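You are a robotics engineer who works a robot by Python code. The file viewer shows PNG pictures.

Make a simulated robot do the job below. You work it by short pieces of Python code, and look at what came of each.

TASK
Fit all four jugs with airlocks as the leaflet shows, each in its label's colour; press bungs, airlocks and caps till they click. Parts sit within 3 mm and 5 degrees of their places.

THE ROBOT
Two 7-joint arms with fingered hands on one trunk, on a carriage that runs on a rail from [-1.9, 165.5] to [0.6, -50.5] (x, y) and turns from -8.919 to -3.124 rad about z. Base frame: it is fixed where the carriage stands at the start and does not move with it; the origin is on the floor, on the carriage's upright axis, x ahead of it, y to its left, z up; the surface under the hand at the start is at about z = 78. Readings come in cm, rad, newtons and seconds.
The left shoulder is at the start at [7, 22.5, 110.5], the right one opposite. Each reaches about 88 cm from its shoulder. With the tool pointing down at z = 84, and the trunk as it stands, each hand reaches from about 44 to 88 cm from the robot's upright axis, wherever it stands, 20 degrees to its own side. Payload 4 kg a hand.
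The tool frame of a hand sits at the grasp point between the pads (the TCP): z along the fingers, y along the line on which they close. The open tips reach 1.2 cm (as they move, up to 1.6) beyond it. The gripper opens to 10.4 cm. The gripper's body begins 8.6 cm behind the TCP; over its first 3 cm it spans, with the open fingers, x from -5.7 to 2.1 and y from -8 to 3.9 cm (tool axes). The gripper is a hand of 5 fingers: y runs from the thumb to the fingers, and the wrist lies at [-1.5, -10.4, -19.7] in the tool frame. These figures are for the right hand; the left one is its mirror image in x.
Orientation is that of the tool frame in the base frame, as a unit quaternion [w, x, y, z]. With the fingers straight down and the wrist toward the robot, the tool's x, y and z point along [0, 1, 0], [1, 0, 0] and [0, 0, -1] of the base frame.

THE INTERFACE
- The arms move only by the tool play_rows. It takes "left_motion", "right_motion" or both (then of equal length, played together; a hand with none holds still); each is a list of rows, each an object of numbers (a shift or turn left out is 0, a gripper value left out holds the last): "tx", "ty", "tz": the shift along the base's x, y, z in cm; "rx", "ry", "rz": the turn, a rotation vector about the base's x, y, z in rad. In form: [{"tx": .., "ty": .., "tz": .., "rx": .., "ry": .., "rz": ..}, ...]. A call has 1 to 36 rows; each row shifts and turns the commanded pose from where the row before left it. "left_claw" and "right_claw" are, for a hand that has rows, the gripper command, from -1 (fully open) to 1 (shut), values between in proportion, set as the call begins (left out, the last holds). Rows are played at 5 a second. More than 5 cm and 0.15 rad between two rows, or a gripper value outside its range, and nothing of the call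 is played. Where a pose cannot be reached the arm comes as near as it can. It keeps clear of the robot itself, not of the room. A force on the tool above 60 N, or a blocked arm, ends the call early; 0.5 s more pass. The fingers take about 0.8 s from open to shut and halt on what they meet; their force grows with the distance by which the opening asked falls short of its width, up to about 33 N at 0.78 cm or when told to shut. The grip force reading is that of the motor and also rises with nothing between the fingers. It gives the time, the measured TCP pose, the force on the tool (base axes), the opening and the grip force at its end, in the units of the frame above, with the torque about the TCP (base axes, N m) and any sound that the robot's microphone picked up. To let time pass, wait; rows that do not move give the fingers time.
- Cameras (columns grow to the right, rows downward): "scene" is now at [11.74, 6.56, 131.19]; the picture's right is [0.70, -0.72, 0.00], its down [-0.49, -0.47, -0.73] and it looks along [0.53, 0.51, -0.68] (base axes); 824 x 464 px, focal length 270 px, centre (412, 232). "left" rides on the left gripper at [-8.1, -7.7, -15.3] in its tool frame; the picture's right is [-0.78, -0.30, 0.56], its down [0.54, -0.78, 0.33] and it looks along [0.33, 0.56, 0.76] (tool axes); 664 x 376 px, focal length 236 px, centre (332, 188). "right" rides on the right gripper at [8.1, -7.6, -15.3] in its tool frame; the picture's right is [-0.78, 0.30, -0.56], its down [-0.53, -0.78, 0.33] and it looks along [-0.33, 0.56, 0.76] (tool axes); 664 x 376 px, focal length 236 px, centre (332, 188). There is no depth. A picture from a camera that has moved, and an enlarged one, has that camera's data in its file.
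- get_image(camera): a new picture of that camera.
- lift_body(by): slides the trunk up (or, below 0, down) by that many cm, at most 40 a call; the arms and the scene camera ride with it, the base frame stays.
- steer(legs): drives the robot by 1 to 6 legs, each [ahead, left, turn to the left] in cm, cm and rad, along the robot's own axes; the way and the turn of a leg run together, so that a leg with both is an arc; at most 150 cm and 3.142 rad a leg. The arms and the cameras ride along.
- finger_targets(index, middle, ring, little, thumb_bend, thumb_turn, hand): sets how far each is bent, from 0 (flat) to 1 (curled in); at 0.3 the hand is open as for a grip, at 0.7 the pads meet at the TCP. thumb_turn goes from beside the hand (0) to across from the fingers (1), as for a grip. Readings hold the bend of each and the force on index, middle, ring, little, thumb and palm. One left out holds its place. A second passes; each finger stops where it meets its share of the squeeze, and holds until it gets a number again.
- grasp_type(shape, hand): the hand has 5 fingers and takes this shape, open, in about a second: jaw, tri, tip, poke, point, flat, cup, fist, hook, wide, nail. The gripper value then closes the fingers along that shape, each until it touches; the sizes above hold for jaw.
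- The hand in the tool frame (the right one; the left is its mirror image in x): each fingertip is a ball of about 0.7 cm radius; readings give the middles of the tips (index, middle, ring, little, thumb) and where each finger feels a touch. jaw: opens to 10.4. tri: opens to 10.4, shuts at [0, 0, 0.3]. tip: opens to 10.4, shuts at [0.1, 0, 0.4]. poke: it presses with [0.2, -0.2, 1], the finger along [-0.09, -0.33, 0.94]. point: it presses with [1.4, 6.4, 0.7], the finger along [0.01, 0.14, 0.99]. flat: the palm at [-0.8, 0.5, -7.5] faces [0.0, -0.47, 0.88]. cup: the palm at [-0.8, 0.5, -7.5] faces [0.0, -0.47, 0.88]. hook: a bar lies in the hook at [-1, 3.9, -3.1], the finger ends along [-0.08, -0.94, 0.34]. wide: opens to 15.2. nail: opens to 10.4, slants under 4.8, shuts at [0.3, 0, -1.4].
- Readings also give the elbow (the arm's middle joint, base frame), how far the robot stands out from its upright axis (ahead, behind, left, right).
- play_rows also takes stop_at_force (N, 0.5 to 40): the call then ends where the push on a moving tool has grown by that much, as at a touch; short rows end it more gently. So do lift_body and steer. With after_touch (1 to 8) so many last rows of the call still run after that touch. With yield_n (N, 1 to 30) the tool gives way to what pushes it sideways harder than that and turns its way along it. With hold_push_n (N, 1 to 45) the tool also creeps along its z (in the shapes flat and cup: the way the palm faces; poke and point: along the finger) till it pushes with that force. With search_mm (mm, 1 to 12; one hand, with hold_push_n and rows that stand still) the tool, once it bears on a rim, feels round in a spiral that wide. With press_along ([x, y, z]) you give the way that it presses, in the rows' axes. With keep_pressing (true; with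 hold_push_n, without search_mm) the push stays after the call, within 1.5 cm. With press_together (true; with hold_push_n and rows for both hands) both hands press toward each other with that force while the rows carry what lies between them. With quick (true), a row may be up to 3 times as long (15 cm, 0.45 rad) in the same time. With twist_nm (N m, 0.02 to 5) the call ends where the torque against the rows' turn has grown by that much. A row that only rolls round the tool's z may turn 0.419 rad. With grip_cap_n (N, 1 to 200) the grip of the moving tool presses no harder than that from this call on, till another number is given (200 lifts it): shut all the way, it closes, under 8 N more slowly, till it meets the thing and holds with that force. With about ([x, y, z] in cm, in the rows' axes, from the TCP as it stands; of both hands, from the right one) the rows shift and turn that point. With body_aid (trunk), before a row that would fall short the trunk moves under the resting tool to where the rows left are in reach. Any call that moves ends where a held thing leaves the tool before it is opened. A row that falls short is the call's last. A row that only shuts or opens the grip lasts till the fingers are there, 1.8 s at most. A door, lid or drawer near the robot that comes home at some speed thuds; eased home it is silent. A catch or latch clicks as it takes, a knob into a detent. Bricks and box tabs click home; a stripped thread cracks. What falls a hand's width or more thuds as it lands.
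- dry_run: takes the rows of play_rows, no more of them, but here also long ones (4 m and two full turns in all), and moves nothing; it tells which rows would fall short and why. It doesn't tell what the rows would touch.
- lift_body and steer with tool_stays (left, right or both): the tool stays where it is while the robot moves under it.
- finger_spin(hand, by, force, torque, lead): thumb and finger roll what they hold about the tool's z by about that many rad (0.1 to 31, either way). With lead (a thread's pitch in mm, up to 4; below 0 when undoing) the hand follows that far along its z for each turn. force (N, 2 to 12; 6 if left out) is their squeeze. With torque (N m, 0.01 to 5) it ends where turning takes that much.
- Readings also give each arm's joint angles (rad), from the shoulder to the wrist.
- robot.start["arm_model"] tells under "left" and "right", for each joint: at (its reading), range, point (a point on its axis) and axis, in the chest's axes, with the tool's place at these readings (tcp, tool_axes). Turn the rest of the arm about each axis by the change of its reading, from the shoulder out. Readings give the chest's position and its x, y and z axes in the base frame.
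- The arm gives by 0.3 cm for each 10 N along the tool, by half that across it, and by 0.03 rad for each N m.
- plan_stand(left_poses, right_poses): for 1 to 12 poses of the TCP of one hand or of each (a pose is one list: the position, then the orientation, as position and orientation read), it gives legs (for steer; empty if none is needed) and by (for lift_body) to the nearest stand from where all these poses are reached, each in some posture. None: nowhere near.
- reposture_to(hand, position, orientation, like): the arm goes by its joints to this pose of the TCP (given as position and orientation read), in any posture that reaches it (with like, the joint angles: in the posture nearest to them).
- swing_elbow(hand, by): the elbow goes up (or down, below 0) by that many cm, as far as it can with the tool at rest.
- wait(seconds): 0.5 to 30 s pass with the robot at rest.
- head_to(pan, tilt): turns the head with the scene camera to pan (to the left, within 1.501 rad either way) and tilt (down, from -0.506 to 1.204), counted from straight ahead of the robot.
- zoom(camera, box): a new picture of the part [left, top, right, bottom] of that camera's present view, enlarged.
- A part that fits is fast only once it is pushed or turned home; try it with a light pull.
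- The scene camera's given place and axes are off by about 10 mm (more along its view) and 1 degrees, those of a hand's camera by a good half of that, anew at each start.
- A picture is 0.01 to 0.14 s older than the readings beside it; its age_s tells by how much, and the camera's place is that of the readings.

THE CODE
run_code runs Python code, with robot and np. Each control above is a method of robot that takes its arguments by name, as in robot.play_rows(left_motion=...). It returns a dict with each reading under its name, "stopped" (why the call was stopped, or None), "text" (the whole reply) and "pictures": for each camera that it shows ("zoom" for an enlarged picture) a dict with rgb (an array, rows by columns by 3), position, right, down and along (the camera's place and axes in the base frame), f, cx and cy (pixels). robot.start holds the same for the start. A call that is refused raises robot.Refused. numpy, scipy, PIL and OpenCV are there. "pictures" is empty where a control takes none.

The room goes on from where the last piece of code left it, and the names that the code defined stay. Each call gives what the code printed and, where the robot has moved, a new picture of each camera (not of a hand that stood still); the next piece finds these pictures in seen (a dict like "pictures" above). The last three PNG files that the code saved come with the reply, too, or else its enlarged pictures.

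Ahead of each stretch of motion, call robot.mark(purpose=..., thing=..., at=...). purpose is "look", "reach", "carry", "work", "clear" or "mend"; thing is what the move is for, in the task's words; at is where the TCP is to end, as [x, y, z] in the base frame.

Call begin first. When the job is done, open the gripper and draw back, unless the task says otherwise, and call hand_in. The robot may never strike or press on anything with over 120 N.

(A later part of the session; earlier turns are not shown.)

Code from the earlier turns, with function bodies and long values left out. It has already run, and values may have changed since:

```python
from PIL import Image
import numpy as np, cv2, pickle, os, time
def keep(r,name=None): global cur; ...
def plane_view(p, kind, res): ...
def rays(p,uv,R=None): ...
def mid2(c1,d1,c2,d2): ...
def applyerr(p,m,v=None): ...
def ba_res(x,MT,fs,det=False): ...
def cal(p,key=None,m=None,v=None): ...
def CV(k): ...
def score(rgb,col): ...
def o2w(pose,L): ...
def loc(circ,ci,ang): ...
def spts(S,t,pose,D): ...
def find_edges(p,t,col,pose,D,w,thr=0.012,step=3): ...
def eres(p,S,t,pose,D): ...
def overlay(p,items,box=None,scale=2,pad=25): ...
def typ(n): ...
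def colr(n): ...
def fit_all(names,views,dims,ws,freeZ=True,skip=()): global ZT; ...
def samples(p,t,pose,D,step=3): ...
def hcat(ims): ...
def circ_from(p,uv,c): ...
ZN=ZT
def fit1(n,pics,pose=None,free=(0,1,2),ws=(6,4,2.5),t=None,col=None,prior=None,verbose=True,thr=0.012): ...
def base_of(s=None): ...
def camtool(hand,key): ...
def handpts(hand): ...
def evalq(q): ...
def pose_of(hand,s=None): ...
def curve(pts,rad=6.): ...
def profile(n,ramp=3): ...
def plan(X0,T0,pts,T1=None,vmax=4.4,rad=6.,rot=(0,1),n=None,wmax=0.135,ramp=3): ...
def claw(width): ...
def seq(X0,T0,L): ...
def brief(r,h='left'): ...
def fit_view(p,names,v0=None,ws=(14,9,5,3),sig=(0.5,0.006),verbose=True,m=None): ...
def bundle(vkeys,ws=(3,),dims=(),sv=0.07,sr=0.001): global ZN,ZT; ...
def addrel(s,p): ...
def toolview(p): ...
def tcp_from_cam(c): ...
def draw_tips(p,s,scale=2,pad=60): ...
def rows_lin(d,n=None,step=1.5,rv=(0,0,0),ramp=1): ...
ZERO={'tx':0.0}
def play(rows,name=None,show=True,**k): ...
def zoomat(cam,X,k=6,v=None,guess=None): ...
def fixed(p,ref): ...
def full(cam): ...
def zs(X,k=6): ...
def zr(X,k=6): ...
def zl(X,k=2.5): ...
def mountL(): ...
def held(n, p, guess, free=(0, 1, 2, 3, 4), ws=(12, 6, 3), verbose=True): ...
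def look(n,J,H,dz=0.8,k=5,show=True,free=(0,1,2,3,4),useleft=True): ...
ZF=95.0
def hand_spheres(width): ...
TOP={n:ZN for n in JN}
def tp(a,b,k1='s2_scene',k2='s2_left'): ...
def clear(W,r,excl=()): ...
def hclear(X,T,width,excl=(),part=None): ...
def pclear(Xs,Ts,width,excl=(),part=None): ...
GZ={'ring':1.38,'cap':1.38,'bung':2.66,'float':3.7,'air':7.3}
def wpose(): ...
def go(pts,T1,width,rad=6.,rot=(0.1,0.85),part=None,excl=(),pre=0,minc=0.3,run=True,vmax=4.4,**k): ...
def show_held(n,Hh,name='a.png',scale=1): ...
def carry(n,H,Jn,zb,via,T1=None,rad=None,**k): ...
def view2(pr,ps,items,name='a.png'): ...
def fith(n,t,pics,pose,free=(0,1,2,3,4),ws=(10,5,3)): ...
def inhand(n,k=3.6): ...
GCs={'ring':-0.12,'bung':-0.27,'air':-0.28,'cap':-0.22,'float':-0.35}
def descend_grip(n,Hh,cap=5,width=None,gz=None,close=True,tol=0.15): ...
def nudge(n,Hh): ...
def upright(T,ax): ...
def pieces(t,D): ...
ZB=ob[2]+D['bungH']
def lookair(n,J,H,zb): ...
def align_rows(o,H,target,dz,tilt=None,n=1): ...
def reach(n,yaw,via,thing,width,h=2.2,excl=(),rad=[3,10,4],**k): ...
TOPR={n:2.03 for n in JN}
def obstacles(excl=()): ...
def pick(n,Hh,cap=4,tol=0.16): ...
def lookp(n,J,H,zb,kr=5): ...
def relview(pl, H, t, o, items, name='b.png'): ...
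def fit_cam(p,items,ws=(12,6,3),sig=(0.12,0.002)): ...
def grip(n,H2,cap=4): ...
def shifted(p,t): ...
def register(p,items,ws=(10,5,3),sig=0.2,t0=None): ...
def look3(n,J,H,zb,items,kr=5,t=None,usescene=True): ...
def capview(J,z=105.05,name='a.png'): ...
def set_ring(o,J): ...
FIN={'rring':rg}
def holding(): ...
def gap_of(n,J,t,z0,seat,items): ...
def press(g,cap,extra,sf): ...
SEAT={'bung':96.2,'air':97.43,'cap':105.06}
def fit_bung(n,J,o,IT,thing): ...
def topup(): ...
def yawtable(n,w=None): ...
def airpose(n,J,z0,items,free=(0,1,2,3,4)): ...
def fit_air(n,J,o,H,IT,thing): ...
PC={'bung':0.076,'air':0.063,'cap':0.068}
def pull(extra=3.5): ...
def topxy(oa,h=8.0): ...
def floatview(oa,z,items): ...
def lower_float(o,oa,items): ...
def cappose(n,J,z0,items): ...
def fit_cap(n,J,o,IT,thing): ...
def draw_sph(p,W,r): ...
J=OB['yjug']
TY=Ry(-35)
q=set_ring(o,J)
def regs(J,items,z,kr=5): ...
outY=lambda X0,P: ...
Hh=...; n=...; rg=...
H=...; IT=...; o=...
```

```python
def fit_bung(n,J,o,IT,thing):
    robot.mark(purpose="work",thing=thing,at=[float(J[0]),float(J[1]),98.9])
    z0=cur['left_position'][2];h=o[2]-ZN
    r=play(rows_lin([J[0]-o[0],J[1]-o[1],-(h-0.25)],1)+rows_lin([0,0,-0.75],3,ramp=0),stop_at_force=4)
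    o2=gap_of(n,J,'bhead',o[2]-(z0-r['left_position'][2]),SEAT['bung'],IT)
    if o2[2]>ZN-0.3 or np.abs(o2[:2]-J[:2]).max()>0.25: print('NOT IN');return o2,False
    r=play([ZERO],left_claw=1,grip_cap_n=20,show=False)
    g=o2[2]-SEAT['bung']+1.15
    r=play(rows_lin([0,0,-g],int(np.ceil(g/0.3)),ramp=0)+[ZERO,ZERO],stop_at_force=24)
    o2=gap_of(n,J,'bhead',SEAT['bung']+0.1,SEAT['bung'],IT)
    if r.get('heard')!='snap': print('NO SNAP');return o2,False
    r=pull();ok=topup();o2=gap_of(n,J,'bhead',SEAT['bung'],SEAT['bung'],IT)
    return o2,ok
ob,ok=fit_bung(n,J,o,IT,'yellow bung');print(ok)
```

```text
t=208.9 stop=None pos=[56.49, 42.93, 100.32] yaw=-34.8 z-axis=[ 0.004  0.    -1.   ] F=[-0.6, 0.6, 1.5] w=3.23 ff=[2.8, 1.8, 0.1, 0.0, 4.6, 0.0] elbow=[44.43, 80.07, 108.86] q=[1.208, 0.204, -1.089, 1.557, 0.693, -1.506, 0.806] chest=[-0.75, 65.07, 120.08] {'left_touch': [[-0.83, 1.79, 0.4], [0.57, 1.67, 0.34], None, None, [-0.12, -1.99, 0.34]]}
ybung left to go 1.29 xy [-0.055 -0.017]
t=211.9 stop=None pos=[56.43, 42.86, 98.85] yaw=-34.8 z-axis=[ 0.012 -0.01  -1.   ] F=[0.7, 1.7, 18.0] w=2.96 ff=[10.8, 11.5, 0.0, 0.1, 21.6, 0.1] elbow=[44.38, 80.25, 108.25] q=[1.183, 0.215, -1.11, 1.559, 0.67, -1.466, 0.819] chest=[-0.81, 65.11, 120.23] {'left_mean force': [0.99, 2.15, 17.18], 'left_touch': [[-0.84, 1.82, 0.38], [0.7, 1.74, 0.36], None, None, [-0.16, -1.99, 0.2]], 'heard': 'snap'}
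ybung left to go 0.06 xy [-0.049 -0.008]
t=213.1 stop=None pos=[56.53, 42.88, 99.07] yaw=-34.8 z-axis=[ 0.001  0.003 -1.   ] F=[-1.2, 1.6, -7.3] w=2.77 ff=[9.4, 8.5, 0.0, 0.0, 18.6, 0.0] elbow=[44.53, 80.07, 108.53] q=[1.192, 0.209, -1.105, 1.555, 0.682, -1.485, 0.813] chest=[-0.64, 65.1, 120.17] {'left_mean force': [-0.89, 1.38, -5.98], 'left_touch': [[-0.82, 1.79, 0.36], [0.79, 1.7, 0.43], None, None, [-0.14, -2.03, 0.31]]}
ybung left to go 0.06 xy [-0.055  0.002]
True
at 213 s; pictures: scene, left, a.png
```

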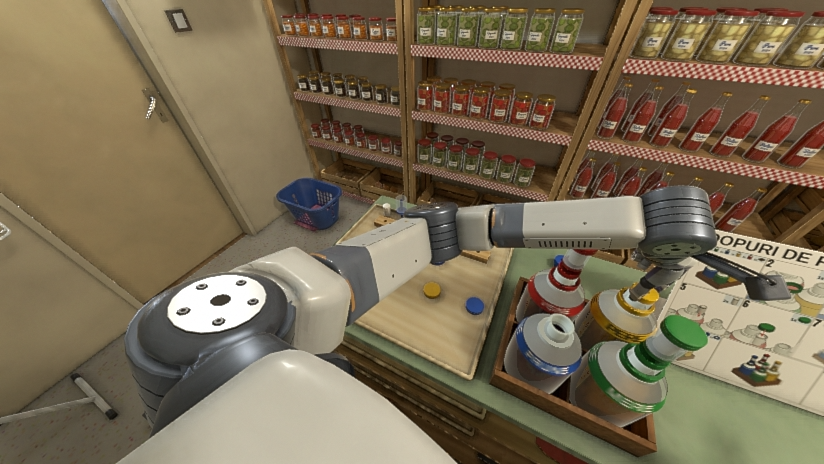

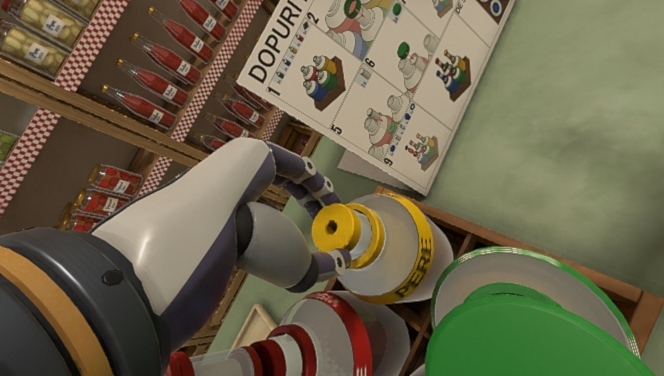

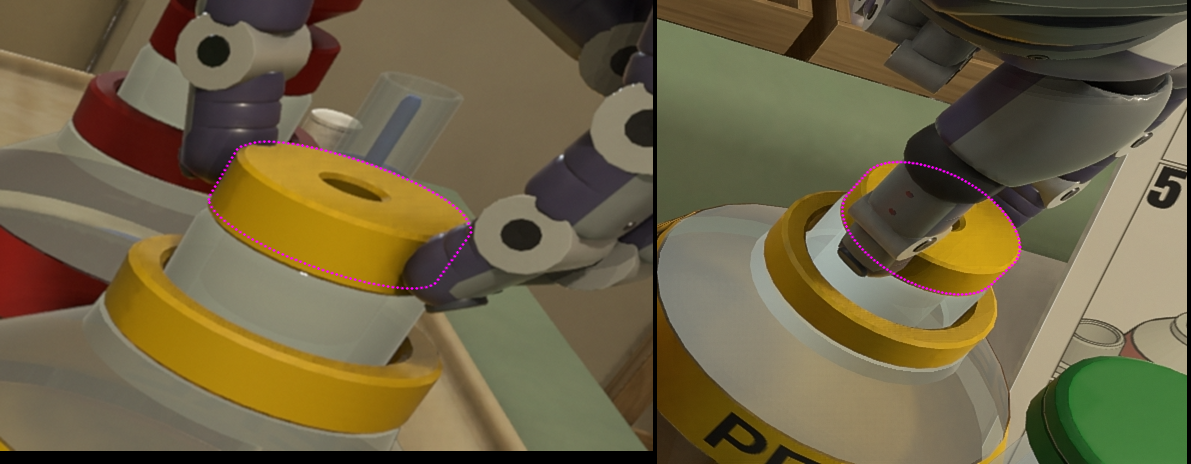

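```python
TOP['yjug']=99.1;PC['bung']=0.07
robot.mark(purpose="clear",thing="yellow bung",at=[56.4,42.9,110])
r=play([ZERO],left_claw=claw(5.3),show=False)
n='yair'
Hh=reach(n,-25,lambda X0,P:[[*X0[:2],110.5],[60,64,110.5],[P[0],P[1],96]],'yellow airlock',5.3,rad=[4,8,4],minc=0.15,h=4.4,rot=(0.3,0.85))
ob=gap_of('ybung',J,'bhead',SEAT['bung'],SEAT['bung'],IT);FIN['ybung']=ob
H=pick(n,Hh,cap=4,tol=0.15);show_held(n,H,'b.png')
```

```text
rows 20 clearance (0.33, 'yjugtop/12', 0) every row is in reach
t=220.0 stop=None pos=[66.82, 96.2, 89.01] yaw=-25.2 z-axis=[-0.001 -0.003 -1.   ] F=[-0.1, -0.5, -0.1] w=5.35 ff=[0.0, 0.0, 0.0, 0.0, 0.0, 0.1] elbow=[28.15, 113.53, 112.81] q=[0.524, 1.309, -0.642, 1.546, 1.351, -0.819, -0.003] chest=[-0.78, 65.08, 120.46] 
yair in tool [-0.074 -0.246 10.551] raw [-0.027 -0.199 10.673]  world-reading [-0.016  0.011  0.1  ]
ybung left to go 0.04 xy [-0.028 -0.005]
yair in tool [ 0.008 -0.297  6.055] raw [ 0.035 -0.271  6.109]  world-reading [-0.118 -0.058  0.044]
t=222.6 stop=None pos=[66.94, 96.17, 84.59] yaw=-25.2 z-axis=[-0.001 -0.003 -1.   ] F=[0.5, 0.2, 0.3] w=2.87 ff=[2.9, 1.3, 0.0, 0.0, 4.3, 0.0] elbow=[28.57, 113.11, 110.77] q=[0.476, 1.255, -0.667, 1.492, 1.316, -0.74, -0.024] chest=[-0.79, 65.07, 120.45] {'left_mean force': [0.18, 0.12, 0.12], 'left_touch': [[-0.82, 1.66, 0.51], [0.68, 1.47, 0.38], None, None, [-0.11, -2.07, 0.36]]}
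[[-0.91, 2.08, 0.49], [0.89, 2.08, 0.4], [2.53, -0.73, -5.71], [3.56, -0.81, -6.28], [0.03, -2.57, 0.35]]
yair in tool [ 0.151 -0.4    6.129] axis tilt deg [-1.615  1.891] n 213 med 0.23
at 223 s; pictures: scene, left, a.png, b.png
```

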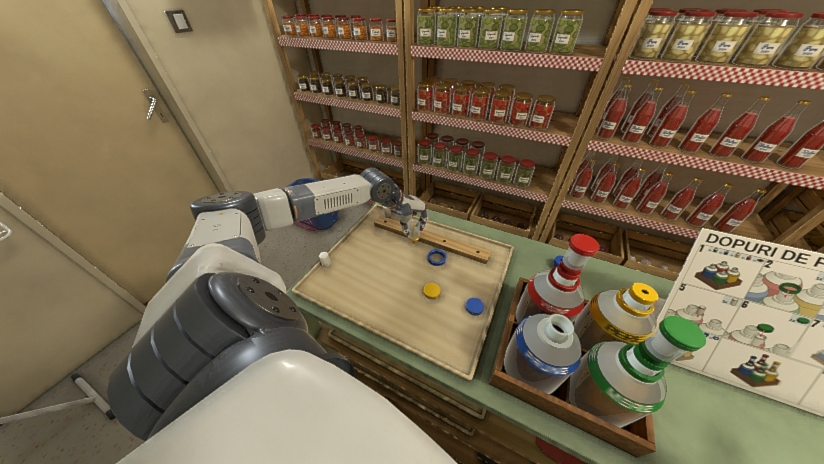

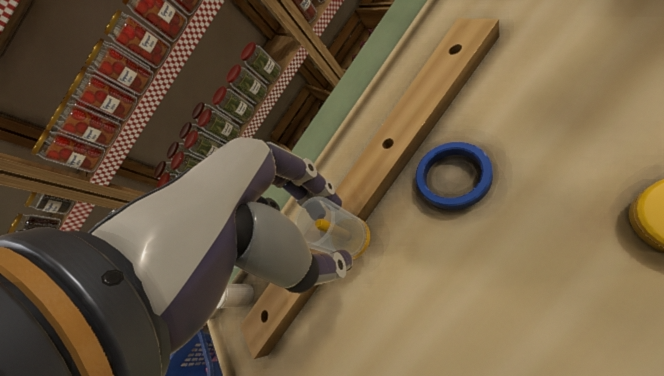

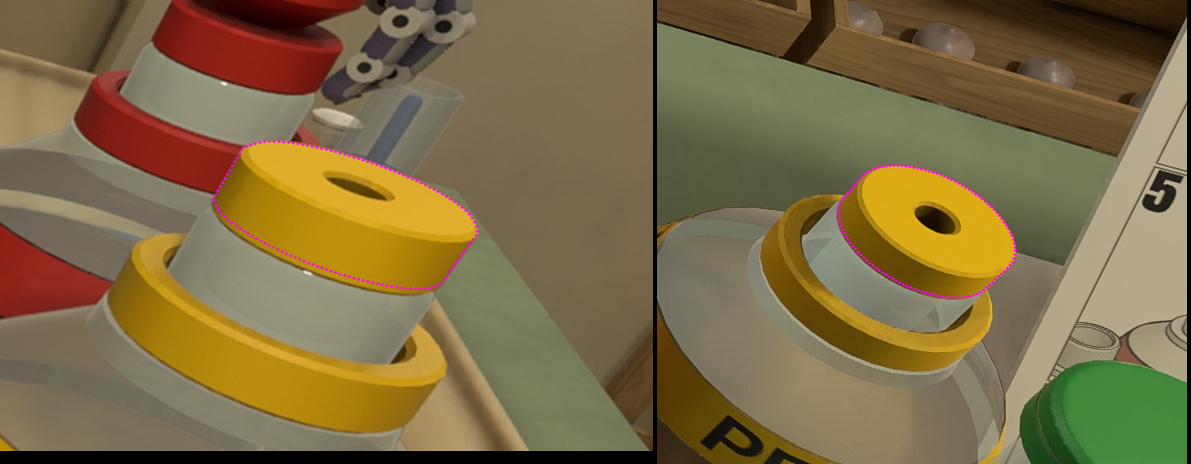

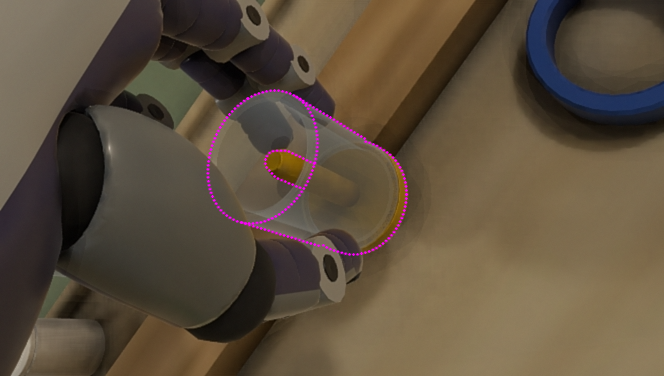

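```python
robot.mark(purpose="carry",thing="yellow airlock",at=[56.4,42.9,103.4])
r=carry(n,H,'yjug',ZB+0.9,lambda X0,t:[[*X0[:2],96],[66,58,112],[t[0]+0.6,t[1]+0.5,110.5]],T1=upright(TY,H['ax']),rad=[6,9,3],rot=(0.15,0.8),excl=[n])
IT=[('jug','y',J),('ring','y',rg),('bhead','y',ob)]
o,H=look3(n,ob,H,ZB,IT)
```

```text
rows 19 clearance (0.36, 'rack/40', 0) every row is in reach
t=226.9 stop=None pos=[56.19, 42.97, 106.21] yaw=-35.1 z-axis=[ 0.011 -0.039 -0.999] F=[0.4, -0.2, 0.8] w=2.95 ff=[2.8, 1.2, 0.0, 0.1, 3.8, 0.1] elbow=[45.48, 79.52, 111.69] q=[1.283, 0.199, -1.019, 1.583, 0.752, -1.574, 0.801] chest=[-0.79, 65.15, 120.03] {'left_touch': [[-0.82, 1.61, 0.38], [0.73, 1.49, 0.44], None, None, [-0.14, -2.02, 0.24]]}
reg right [-0.067  0.118 -0.087] 0.93 scene [-0.156  0.104 -0.218] 0.34
yair in tool [ 0.194 -0.314  6.138] axis tilt deg [-1.727  1.524] n 204 med 0.2
left cam corr [-0.13   0.082 -0.036] [-0.032 -0.049  0.006] med 0.61 422
yair [ 55.995  43.124 100.027] tilt [-0.472 -0.286] n [275, 207, 251] med 0.66
offset [-0.243  0.076  0.952] left cam only [-0.237  0.137  0.98 ] [-0.081 -0.444]
at 227 s; pictures: scene, left, a.png
```

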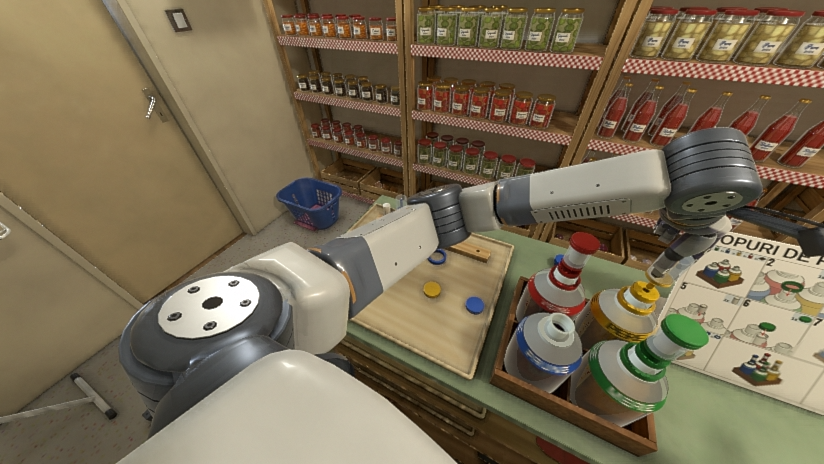

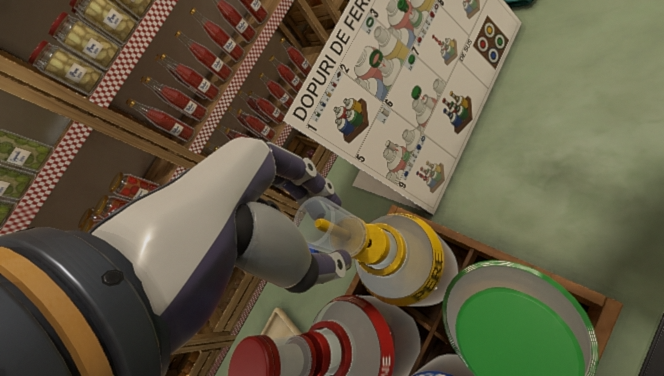

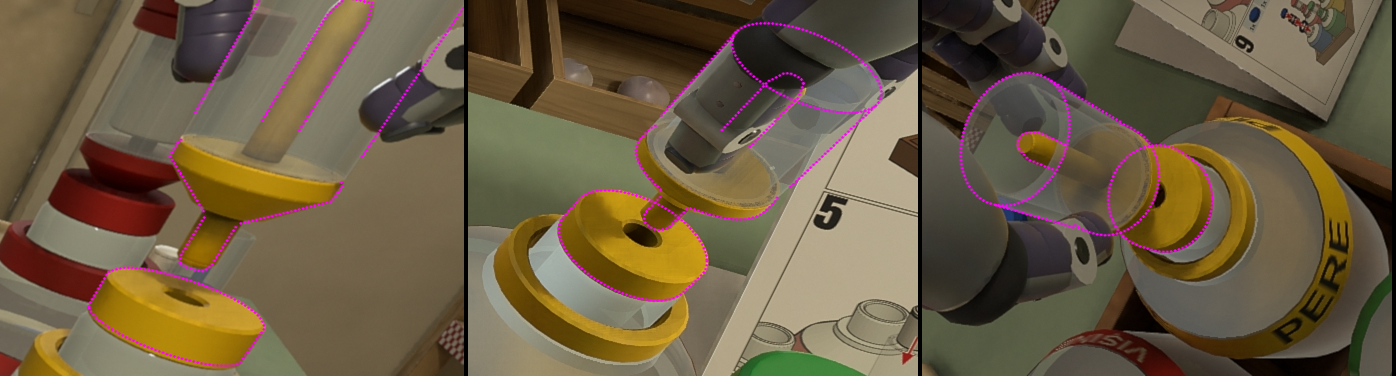

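```python
robot.mark(purpose="work",thing="yellow airlock",at=[56.4,42.9,103.4])
r=play(rows_lin([0.2,-0.09,-0.5],1))
o,H=look3(n,ob,H,ZB,IT)
if np.abs(o[:2]-ob[:2]).max()<0.2 and o[2]>ZB+0.1:
    def fit_air(n,J,o,H,IT,thing):
        robot.mark(purpose="work",thing=thing,at=[float(J[0]),float(J[1]),103.4])
        z0=cur['left_position'][2];h=o[2]-ZB;tl=o[3:5] if np.degrees(np.linalg.norm(o[3:5]))>1.0 else np.zeros(2);h1=max(h-0.4,0.1)
        r=play(align_rows(o,H,J,-h1,tilt=tl)+rows_lin([0,0,-(h-h1+1.0)],4,ramp=0),stop_at_force=3)
        o2=airpose(n,J,o[2]-(z0-r['left_position'][2]),IT)
        if o2[2]>ZB-0.45 or np.degrees(np.linalg.norm(o2[3:]))>4: print('NOT IN');return o2,False
        r=press(o2[2]-SEAT['air'],16,0.95,18)
        o2=airpose(n,J,SEAT['air'],IT)
        if r.get('heard')!='snap': print('NO SNAP');return o2,False
        r=pull();ok=topup();o2=airpose(n,J,SEAT['air'],IT)
        return o2,ok
    oa,ok=fit_air(n,ob,o,H,IT,'yellow airlock');print(ok)
```

```text
t=227.4 stop=None pos=[56.41, 42.83, 105.59] yaw=-35.1 z-axis=[ 0.011 -0.039 -0.999] F=[0.1, 1.4, 0.1] w=2.95 ff=[2.9, 1.1, 0.1, 0.0, 3.8, 0.1] elbow=[44.88, 79.38, 111.23] q=[1.276, 0.197, -1.025, 1.573, 0.745, -1.56, 0.796] chest=[-0.77, 65.16, 120.03] {'left_touch': [[-0.81, 1.63, 0.39], [0.75, 1.5, 0.43], None, None, [-0.12, -2.01, 0.3]]}
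reg right [-0.067  0.102 -0.103] 0.86 scene [-0.146  0.114 -0.218] 0.35
yair in tool [ 0.219 -0.292  6.149] axis tilt deg [-1.878  1.434] n 210 med 0.19
left cam corr [-0.089  0.131 -0.002] [-0.013 -0.069  0.014] med 0.66 439
yair [56.279 43.006 99.526] tilt [-0.16  -0.495] n [260, 211, 248] med 0.55
offset [ 0.042 -0.042  0.451] left cam only [ 0.081 -0.009  0.418] [ 0.065 -0.568]
t=228.9 stop=None pos=[56.41, 42.92, 104.33] yaw=-35.1 z-axis=[ 0.011 -0.039 -0.999] F=[1.4, 0.5, 0.1] w=2.95 ff=[3.0, 1.1, 0.1, 0.0, 4.0, 0.0] elbow=[45.1, 79.62, 110.38] q=[1.25, 0.204, -1.035, 1.58, 0.728, -1.541, 0.799] chest=[-0.78, 65.17, 120.03] {'left_touch': [[-0.83, 1.58, 0.43], [0.74, 1.5, 0.39], None, None, [-0.12, -1.95, 0.23]]}
yair left to go 0.85 xy [ 0.01  -0.022] tilt [-0.142 -0.603]
t=231.1 stop=None pos=[56.46, 42.84, 103.26] yaw=-35.1 z-axis=[ 0.019 -0.046 -0.999] F=[0.9, 1.1, 14.5] w=2.89 ff=[10.6, 7.5, 0.0, 0.0, 17.8, 0.0] elbow=[44.83, 80.21, 109.57] q=[1.227, 0.208, -1.042, 1.581, 0.705, -1.517, 0.803] chest=[-0.66, 65.2, 119.95] {'left_mean force': [0.97, 0.85, 13.24], 'left_touch': [[-0.83, 1.68, 0.41], [0.74, 1.55, 0.24], None, None, [-0.01, -1.97, 0.24]], 'heard': 'snap'}
yair left to go -0.01 xy [-0.016 -0.046] tilt [-0.232  0.128]
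t=232.3 stop=None pos=[56.54, 42.8, 103.4] yaw=-35.2 z-axis=[ 0.011 -0.039 -0.999] F=[-0.1, 0.4, -1.7] w=2.76 ff=[8.4, 4.8, 0.0, 0.0, 12.8, 0.0] elbow=[44.89, 79.8, 109.64] q=[1.234, 0.206, -1.038, 1.581, 0.714, -1.531, 0.801] chest=[-0.77, 65.07, 120.05] {'left_mean force': [0.43, 0.36, -0.41], 'left_touch': [[-0.82, 1.58, 0.45], [0.8, 1.48, 0.36], None, None, [-0.16, -2.0, 0.26]]}
t=233.0 stop=None pos=[56.57, 42.8, 103.45] yaw=-35.2 z-axis=[ 0.011 -0.039 -0.999] F=[-0.1, 0.0, -4.9] w=2.62 ff=[9.3, 5.4, 0.0, 0.0, 14.4, 0.0] elbow=[44.89, 79.8, 109.64] q=[1.234, 0.206, -1.038, 1.581, 0.716, -1.532, 0.799] chest=[-0.73, 65.05, 120.05] {'left_mean force': [-0.12, -0.02, -3.59], 'left_touch': [[-0.82, 1.63, 0.42], [0.84, 1.5, 0.43], None, None, [-0.08, -1.95, 0.28]]}
yair left to go 0.01 xy [-0.012 -0.046] tilt [-0.332  0.119]
True
at 233 s; pictures: scene, left, a.png
```

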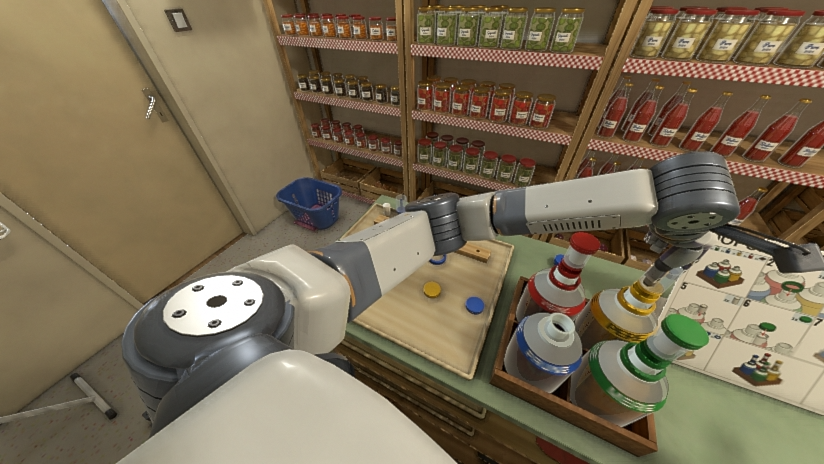

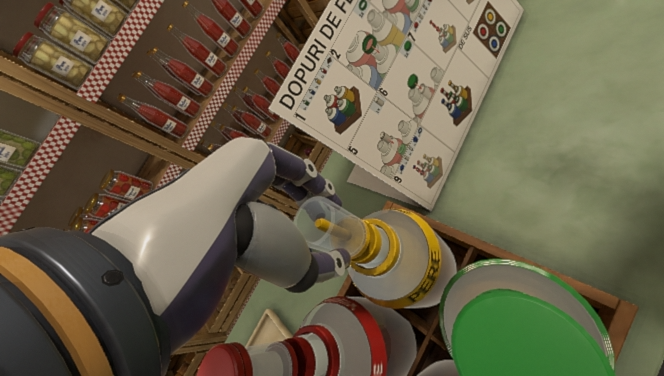

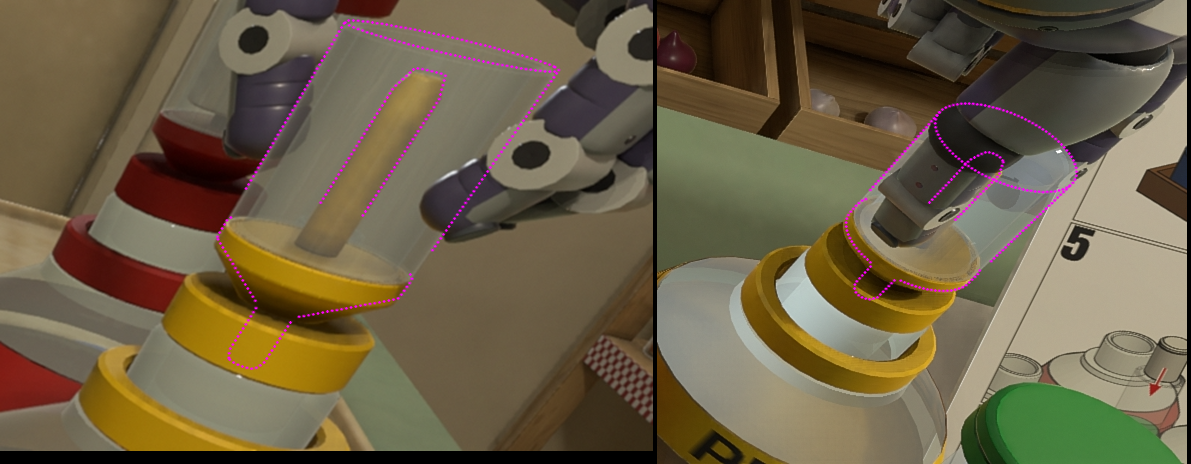

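```python
TOP['yjug']=105.9;TOPR['yjug']=1.9;PC['air']=0.068
robot.mark(purpose="clear",thing="yellow airlock",at=[56.4,42.9,111])
r=play([ZERO],left_claw=claw(5.3),show=False)
n='f1'
Hh=reach(n,-5,lambda X0,P:[[*X0[:2],111],[54,64,110.5],[P[0],P[1],92]],'float for the yellow jug',5.3,rad=[2.5,8,4],rot=(0.25,0.85),minc=0.1)
oa=airpose('yair',J,SEAT['air'],IT);FIN['yair']=oa
H=pick(n,Hh,tol=0.2);show_held(n,H,'b.png')
```

```text
rows 23 clearance (0.36, 'yjugtop/12', 0) every row is in reach
t=240.4 stop=None pos=[46.59, 115.79, 84.96] yaw=-5.1 z-axis=[-0.003  0.    -1.   ] F=[0.5, -0.9, 0.2] w=5.34 ff=[0.0, 0.0, 0.0, 0.0, 0.0, 0.0] elbow=[14.83, 117.74, 127.88] q=[0.785, 1.97, -1.628, 1.81, 1.873, -0.103, -0.166] chest=[-0.69, 65.24, 120.11] 
f1 in tool [ 0.27  -0.007  6.441] raw [0.291 0.014 6.49 ]  world-reading [-0.024 -0.07   0.04 ]
yair left to go -0.01 xy [-0.023 -0.022] tilt [-0.08  -0.055]
f1 in tool [-0.131 -0.166  4.133] raw [-0.095 -0.131  4.208]  world-reading [-0.026  0.006  0.061]
t=242.8 stop=None pos=[46.79, 116.1, 82.64] yaw=-5.1 z-axis=[-0.003  0.    -1.   ] F=[0.4, 0.4, -0.4] w=1.84 ff=[1.7, 0.7, 0.1, 0.1, 2.5, 0.0] elbow=[15.24, 117.88, 126.26] q=[0.843, 1.918, -1.712, 1.759, 1.89, -0.077, -0.206] chest=[-0.69, 65.21, 120.11] {'left_mean force': [0.02, -0.02, 0.09], 'left_touch': [[-0.77, 1.43, 0.19], [0.48, 0.93, 0.28], None, None, [-0.18, -1.03, 0.23]]}
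[[-0.92, 1.93, 0.38], [0.91, 1.54, 0.41], [2.5, -0.71, -5.63], [3.65, -0.82, -6.32], [-0.03, -1.59, 0.33]]
f1 in tool [-0.269 -0.183  3.983] axis tilt deg [-1.447  4.332] n 137 med 0.12
at 243 s; pictures: scene, left, a.png, b.png
```

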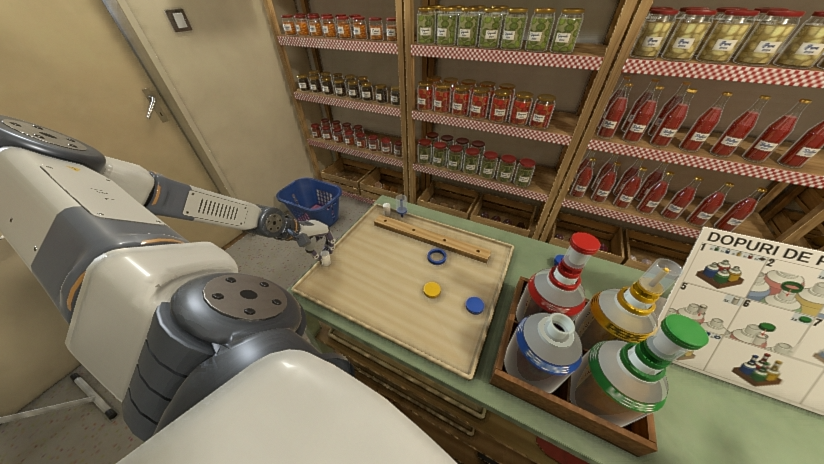

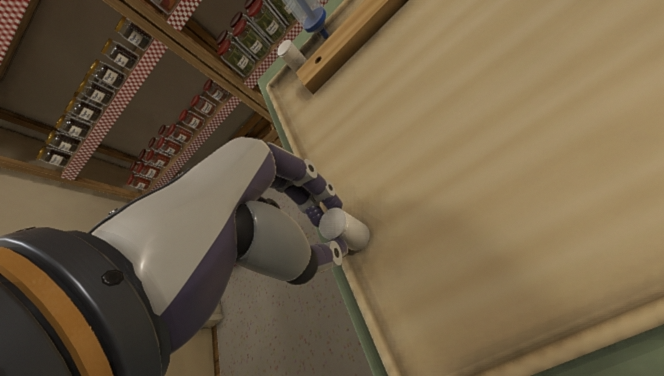

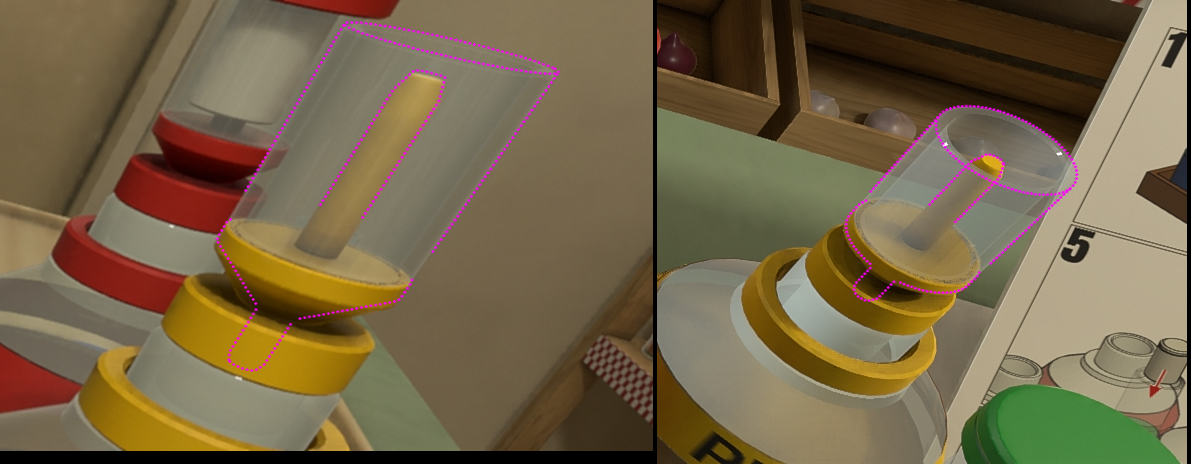

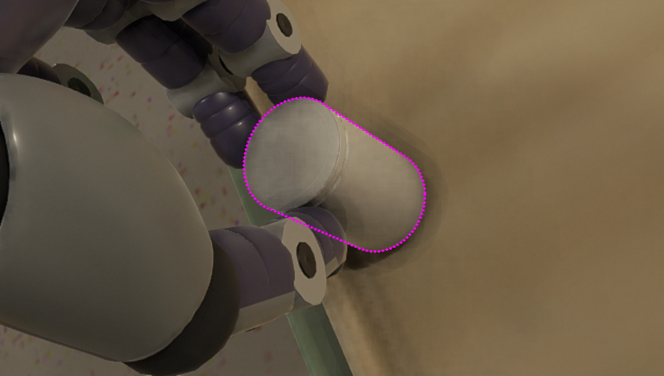

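```python
ZR=oa[2]+8.4
ax=H['ax'].copy();ax[1]*=0.75;ax/=np.linalg.norm(ax)
robot.mark(purpose="carry",thing="float for the yellow jug",at=[56.4,42.9,107.2])
r=carry(n,H,'yjug',ZR+0.8,lambda X0,t:[[*X0[:2],90],[55,66,113.5],[t[0],t[1]+0.5,113.5]],T1=upright(TY,ax),rad=[4,9,2.5],rot=(0.1,0.8),excl=[n],minc=-0.3)
IT=[('jug','y',J),('ring','y',rg),('air','y',oa)]
o,H=look3(n,oa,H,ZR,IT)
```

```text
rows 23 clearance (0.11, 'rimL/31', 0) every row is in reach
t=248.0 stop=None pos=[56.62, 43.27, 110.45] yaw=-34.5 z-axis=[ 0.035 -0.058 -0.998] F=[0.1, -0.1, -0.4] w=1.79 ff=[2.2, 0.9, 0.0, 0.1, 3.0, 0.0] elbow=[45.84, 79.53, 114.0] q=[1.347, 0.195, -0.983, 1.58, 0.778, -1.614, 0.794] chest=[-0.7, 65.21, 120.14] {'left_touch': [[-0.68, 1.43, 0.28], [0.43, 0.99, 0.31], None, None, [-0.17, -1.12, 0.18]]}
reg right [-0.069  0.14  -0.125] 0.7 scene [-0.217  0.165 -0.042] 0.46
f1 in tool [-0.477 -0.158  3.918] axis tilt deg [1.295 3.341] n 74 med 0.17
left cam corr [-0.053  0.194 -0.224] [ 0.013 -0.165  0.025] med 0.83 476
f1 [ 56.188  42.927 106.332] tilt [-2.273  2.866] n [98, 75, 34] med 0.3
offset [-0.054 -0.104  0.509] left cam only [-0.024 -0.113  0.563] [-2.414  1.261]
at 248 s; pictures: scene, left, a.png
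```

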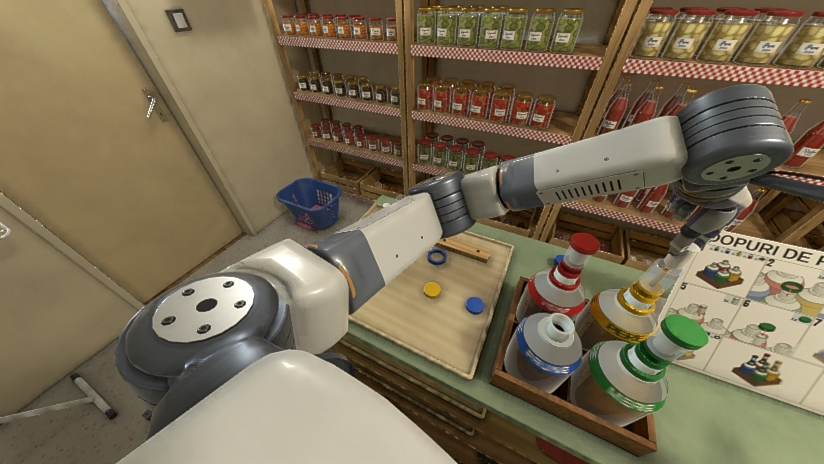

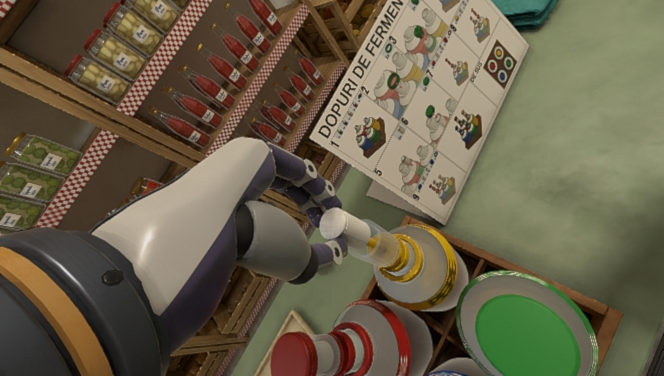

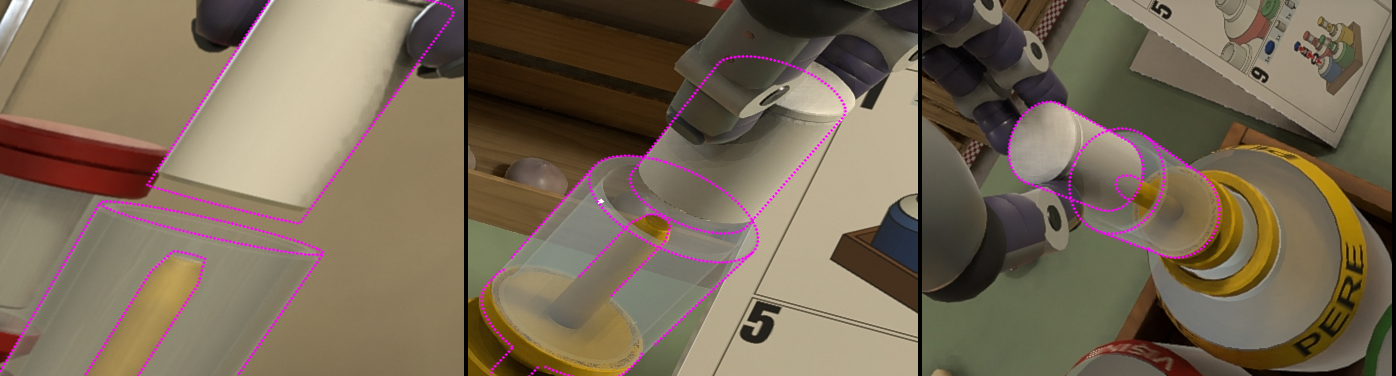

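```python
def refit_float(n,o,items,J):
    tr,_=register(zr([*J[:2],99],3),items);ts,_=register(zs([*J[:2],99],3.5),items)
    c=o[:3]+[0,0,1.5];pr=shifted(zr(c,4.5),tr);ps=shifted(zs(c,6),ts);pl=zl(c+[0,0,-3],2.6);pc=fit_cam(pl,items)
    q=fit1(n,[pr,ps,pc],pose=o,free=(0,1,2,3,4),ws=(12,8,5,3),prior=[.5,.5,.5,10,10],thr=0.005)
    Image.fromarray(hcat([overlay(pr,[('float',q)],box=[150,0,520,376],scale=1.3)[::-1,::-1],overlay(ps,[('float',q)],box=[240,44,600,420],scale=1.3),overlay(pc,[('float',q)],box=[180,60,420,300],scale=2)])).save('a.png')
    print('offset',q[:3]-[*topxy(J),ZR]);return q
o=refit_float(n,o+[0.03,0,0.22,0,0],IT,oa)
```

```text
left cam corr [-0.052  0.192 -0.241] [ 0.016 -0.169  0.025] med 0.83 483
f1 [ 56.193  42.933 106.641] tilt [-2.004  2.835] n [227, 106, 59] med 0.36
offset [-0.042 -0.11   0.817]
at 248 s; pictures: a.png
```

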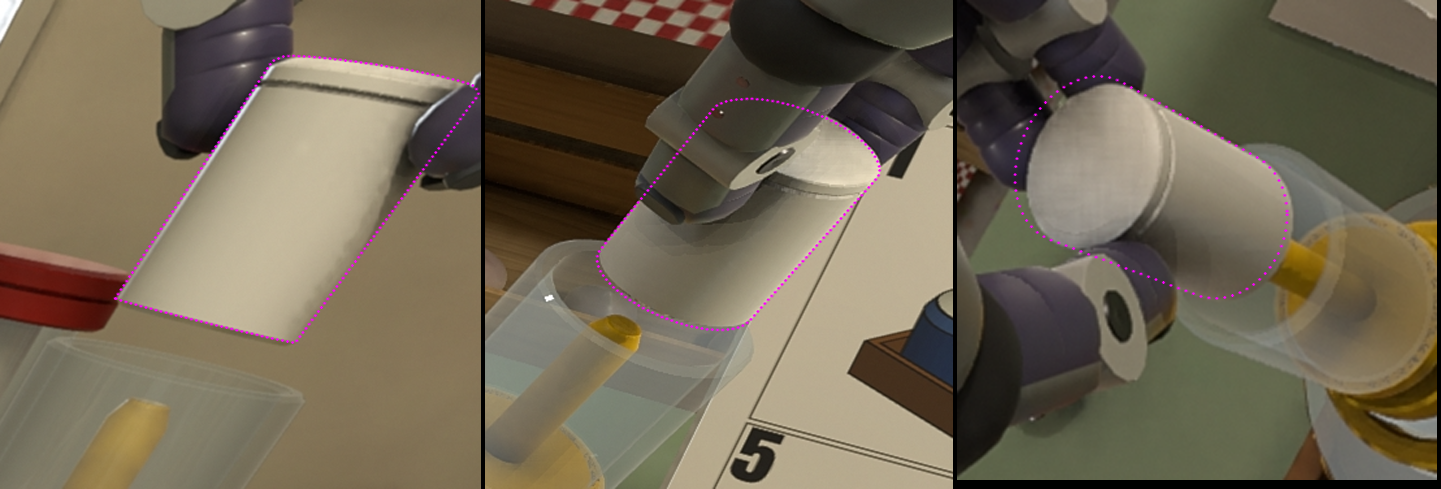

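```python
H['pos'][2]=3.9
def lower_float(o,oa,items,H,zt=107.3):
    c=topxy(oa);z0=cur['left_position'][2];dz=z0-zt;tl=o[3:5] if np.degrees(np.linalg.norm(o[3:5]))>1.2 else np.zeros(2)
    r=play(align_rows(o,H,c,-0.5,tilt=tl,n=2 if np.any(tl) else 1)+rows_lin([0,0,-(dz-0.5)],3),stop_at_force=3)
    floatview(oa,o[2]-(z0-r['left_position'][2]),items)
lower_float(o,oa,IT,H,107.35)
```

```text
t=249.8 stop=None pos=[56.43, 43.39, 107.47] yaw=-34.7 z-axis=[ 0.079 -0.022 -0.997] F=[-0.2, 0.5, 0.1] w=1.79 ff=[2.1, 0.8, 0.1, 0.0, 2.9, 0.0] elbow=[45.71, 79.83, 112.74] q=[1.316, 0.209, -1.052, 1.614, 0.721, -1.588, 0.819] chest=[-0.63, 65.02, 120.15] {'left_touch': [[-0.73, 1.38, 0.3], [0.53, 1.0, 0.3], None, None, [-0.19, -1.03, 0.23]]}
at 250 s; pictures: scene, left, a.png
```

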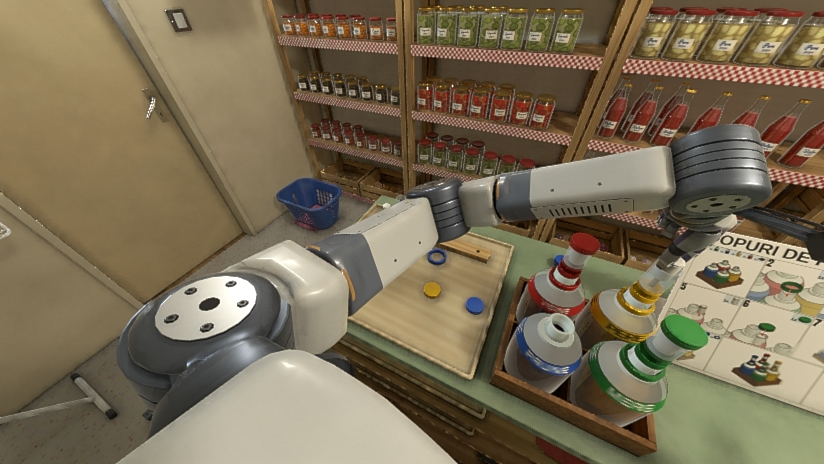

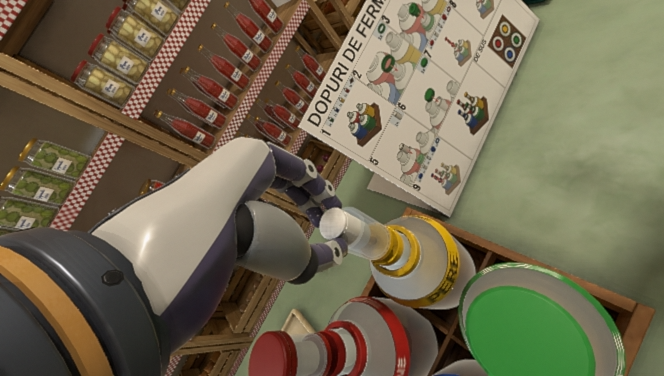

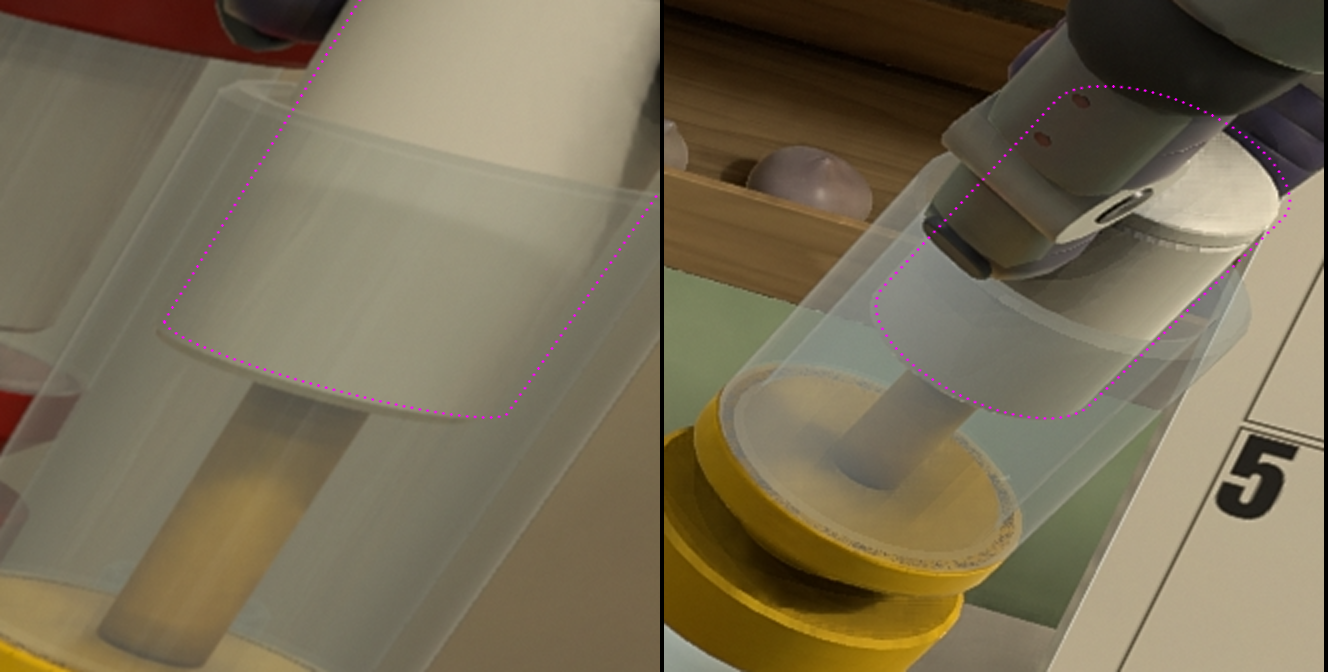

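```python
robot.mark(purpose="clear",thing="float for the yellow jug",at=[56.4,43.2,111])
r=play([ZERO],left_claw=claw(5.4),show=False)
def floatview(oa,z,items,name='a.png',k=4.5):
    tr,_=register(zr([*oa[:2],98],3),items);ts,_=register(zs([*oa[:2],98],3.5),items)
    pr=shifted(zr([*oa[:2],103.5],k),tr);ps=shifted(zs([*oa[:2],104],6),ts);o0=np.r_[topxy(oa),z,0,0]
    Image.fromarray(hcat([overlay(pr,[('float',o0)],box=[170,20,500,356],scale=2)[::-1,::-1],overlay(ps,[('float',o0)],box=[250,64,580,400],scale=2)])).save(name)
n='ycap'
Hh=reach(n,-35,lambda X0,P:[[*X0[:2],111],[54,63,110.5],[P[0],P[1],93]],'yellow cap',5.4,rad=[2.5,6,5],rot=(0.05,0.5),minc=0.1,h=1.9)
floatview(oa,101.45,IT)
H=pick(n,Hh,tol=0.22);show_held(n,H,'b.png')
```

```text
rows 16 clearance (0.97, 'ycap/12', 15) every row is in reach
t=255.2 stop=None pos=[51.84, 83.02, 81.98] yaw=-35.4 z-axis=[ 0.004  0.002 -1.   ] F=[-0.3, -0.2, 0.3] w=5.43 ff=[0.0, 0.1, 0.0, 0.0, 0.1, 0.0] elbow=[26.45, 114.48, 111.99] q=[0.288, 1.344, -0.787, 2.077, 0.756, -0.689, 0.595] chest=[-0.74, 65.06, 120.29] 
ycap in tool [-0.143 -0.077  3.352] raw [-0.182 -0.115  3.267]  world-reading [ 0.006  0.008 -0.069]
ycap in tool [ 0.138 -0.279  1.394] raw [ 0.12  -0.296  1.362]  world-reading [-0.064 -0.005 -0.027]
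t=257.6 stop=None pos=[51.92, 82.7, 79.97] yaw=-35.5 z-axis=[ 0.007  0.004 -1.   ] F=[0.8, 0.0, 0.1] w=4.04 ff=[2.6, 2.1, 0.1, 0.0, 4.5, 0.1] elbow=[26.39, 114.16, 110.74] q=[0.316, 1.314, -0.852, 2.047, 0.705, -0.67, 0.62] chest=[-0.67, 65.08, 119.98] {'left_mean force': [-0.04, -0.21, 0.44], 'left_touch': [[-0.69, 1.97, 0.4], [0.7, 2.16, 0.41], None, None, [0.05, -2.41, 0.31]]}
[[-0.96, 2.44, 0.38], [0.92, 2.67, 0.41], [2.47, -0.8, -5.93], [3.65, -0.8, -6.52], [0.05, -2.9, 0.29]]
ycap in tool [ 0.076 -0.226  1.249] axis tilt deg [0.836 1.078] n 182 med 0.37
at 258 s; pictures: scene, left, a.png, b.png
```

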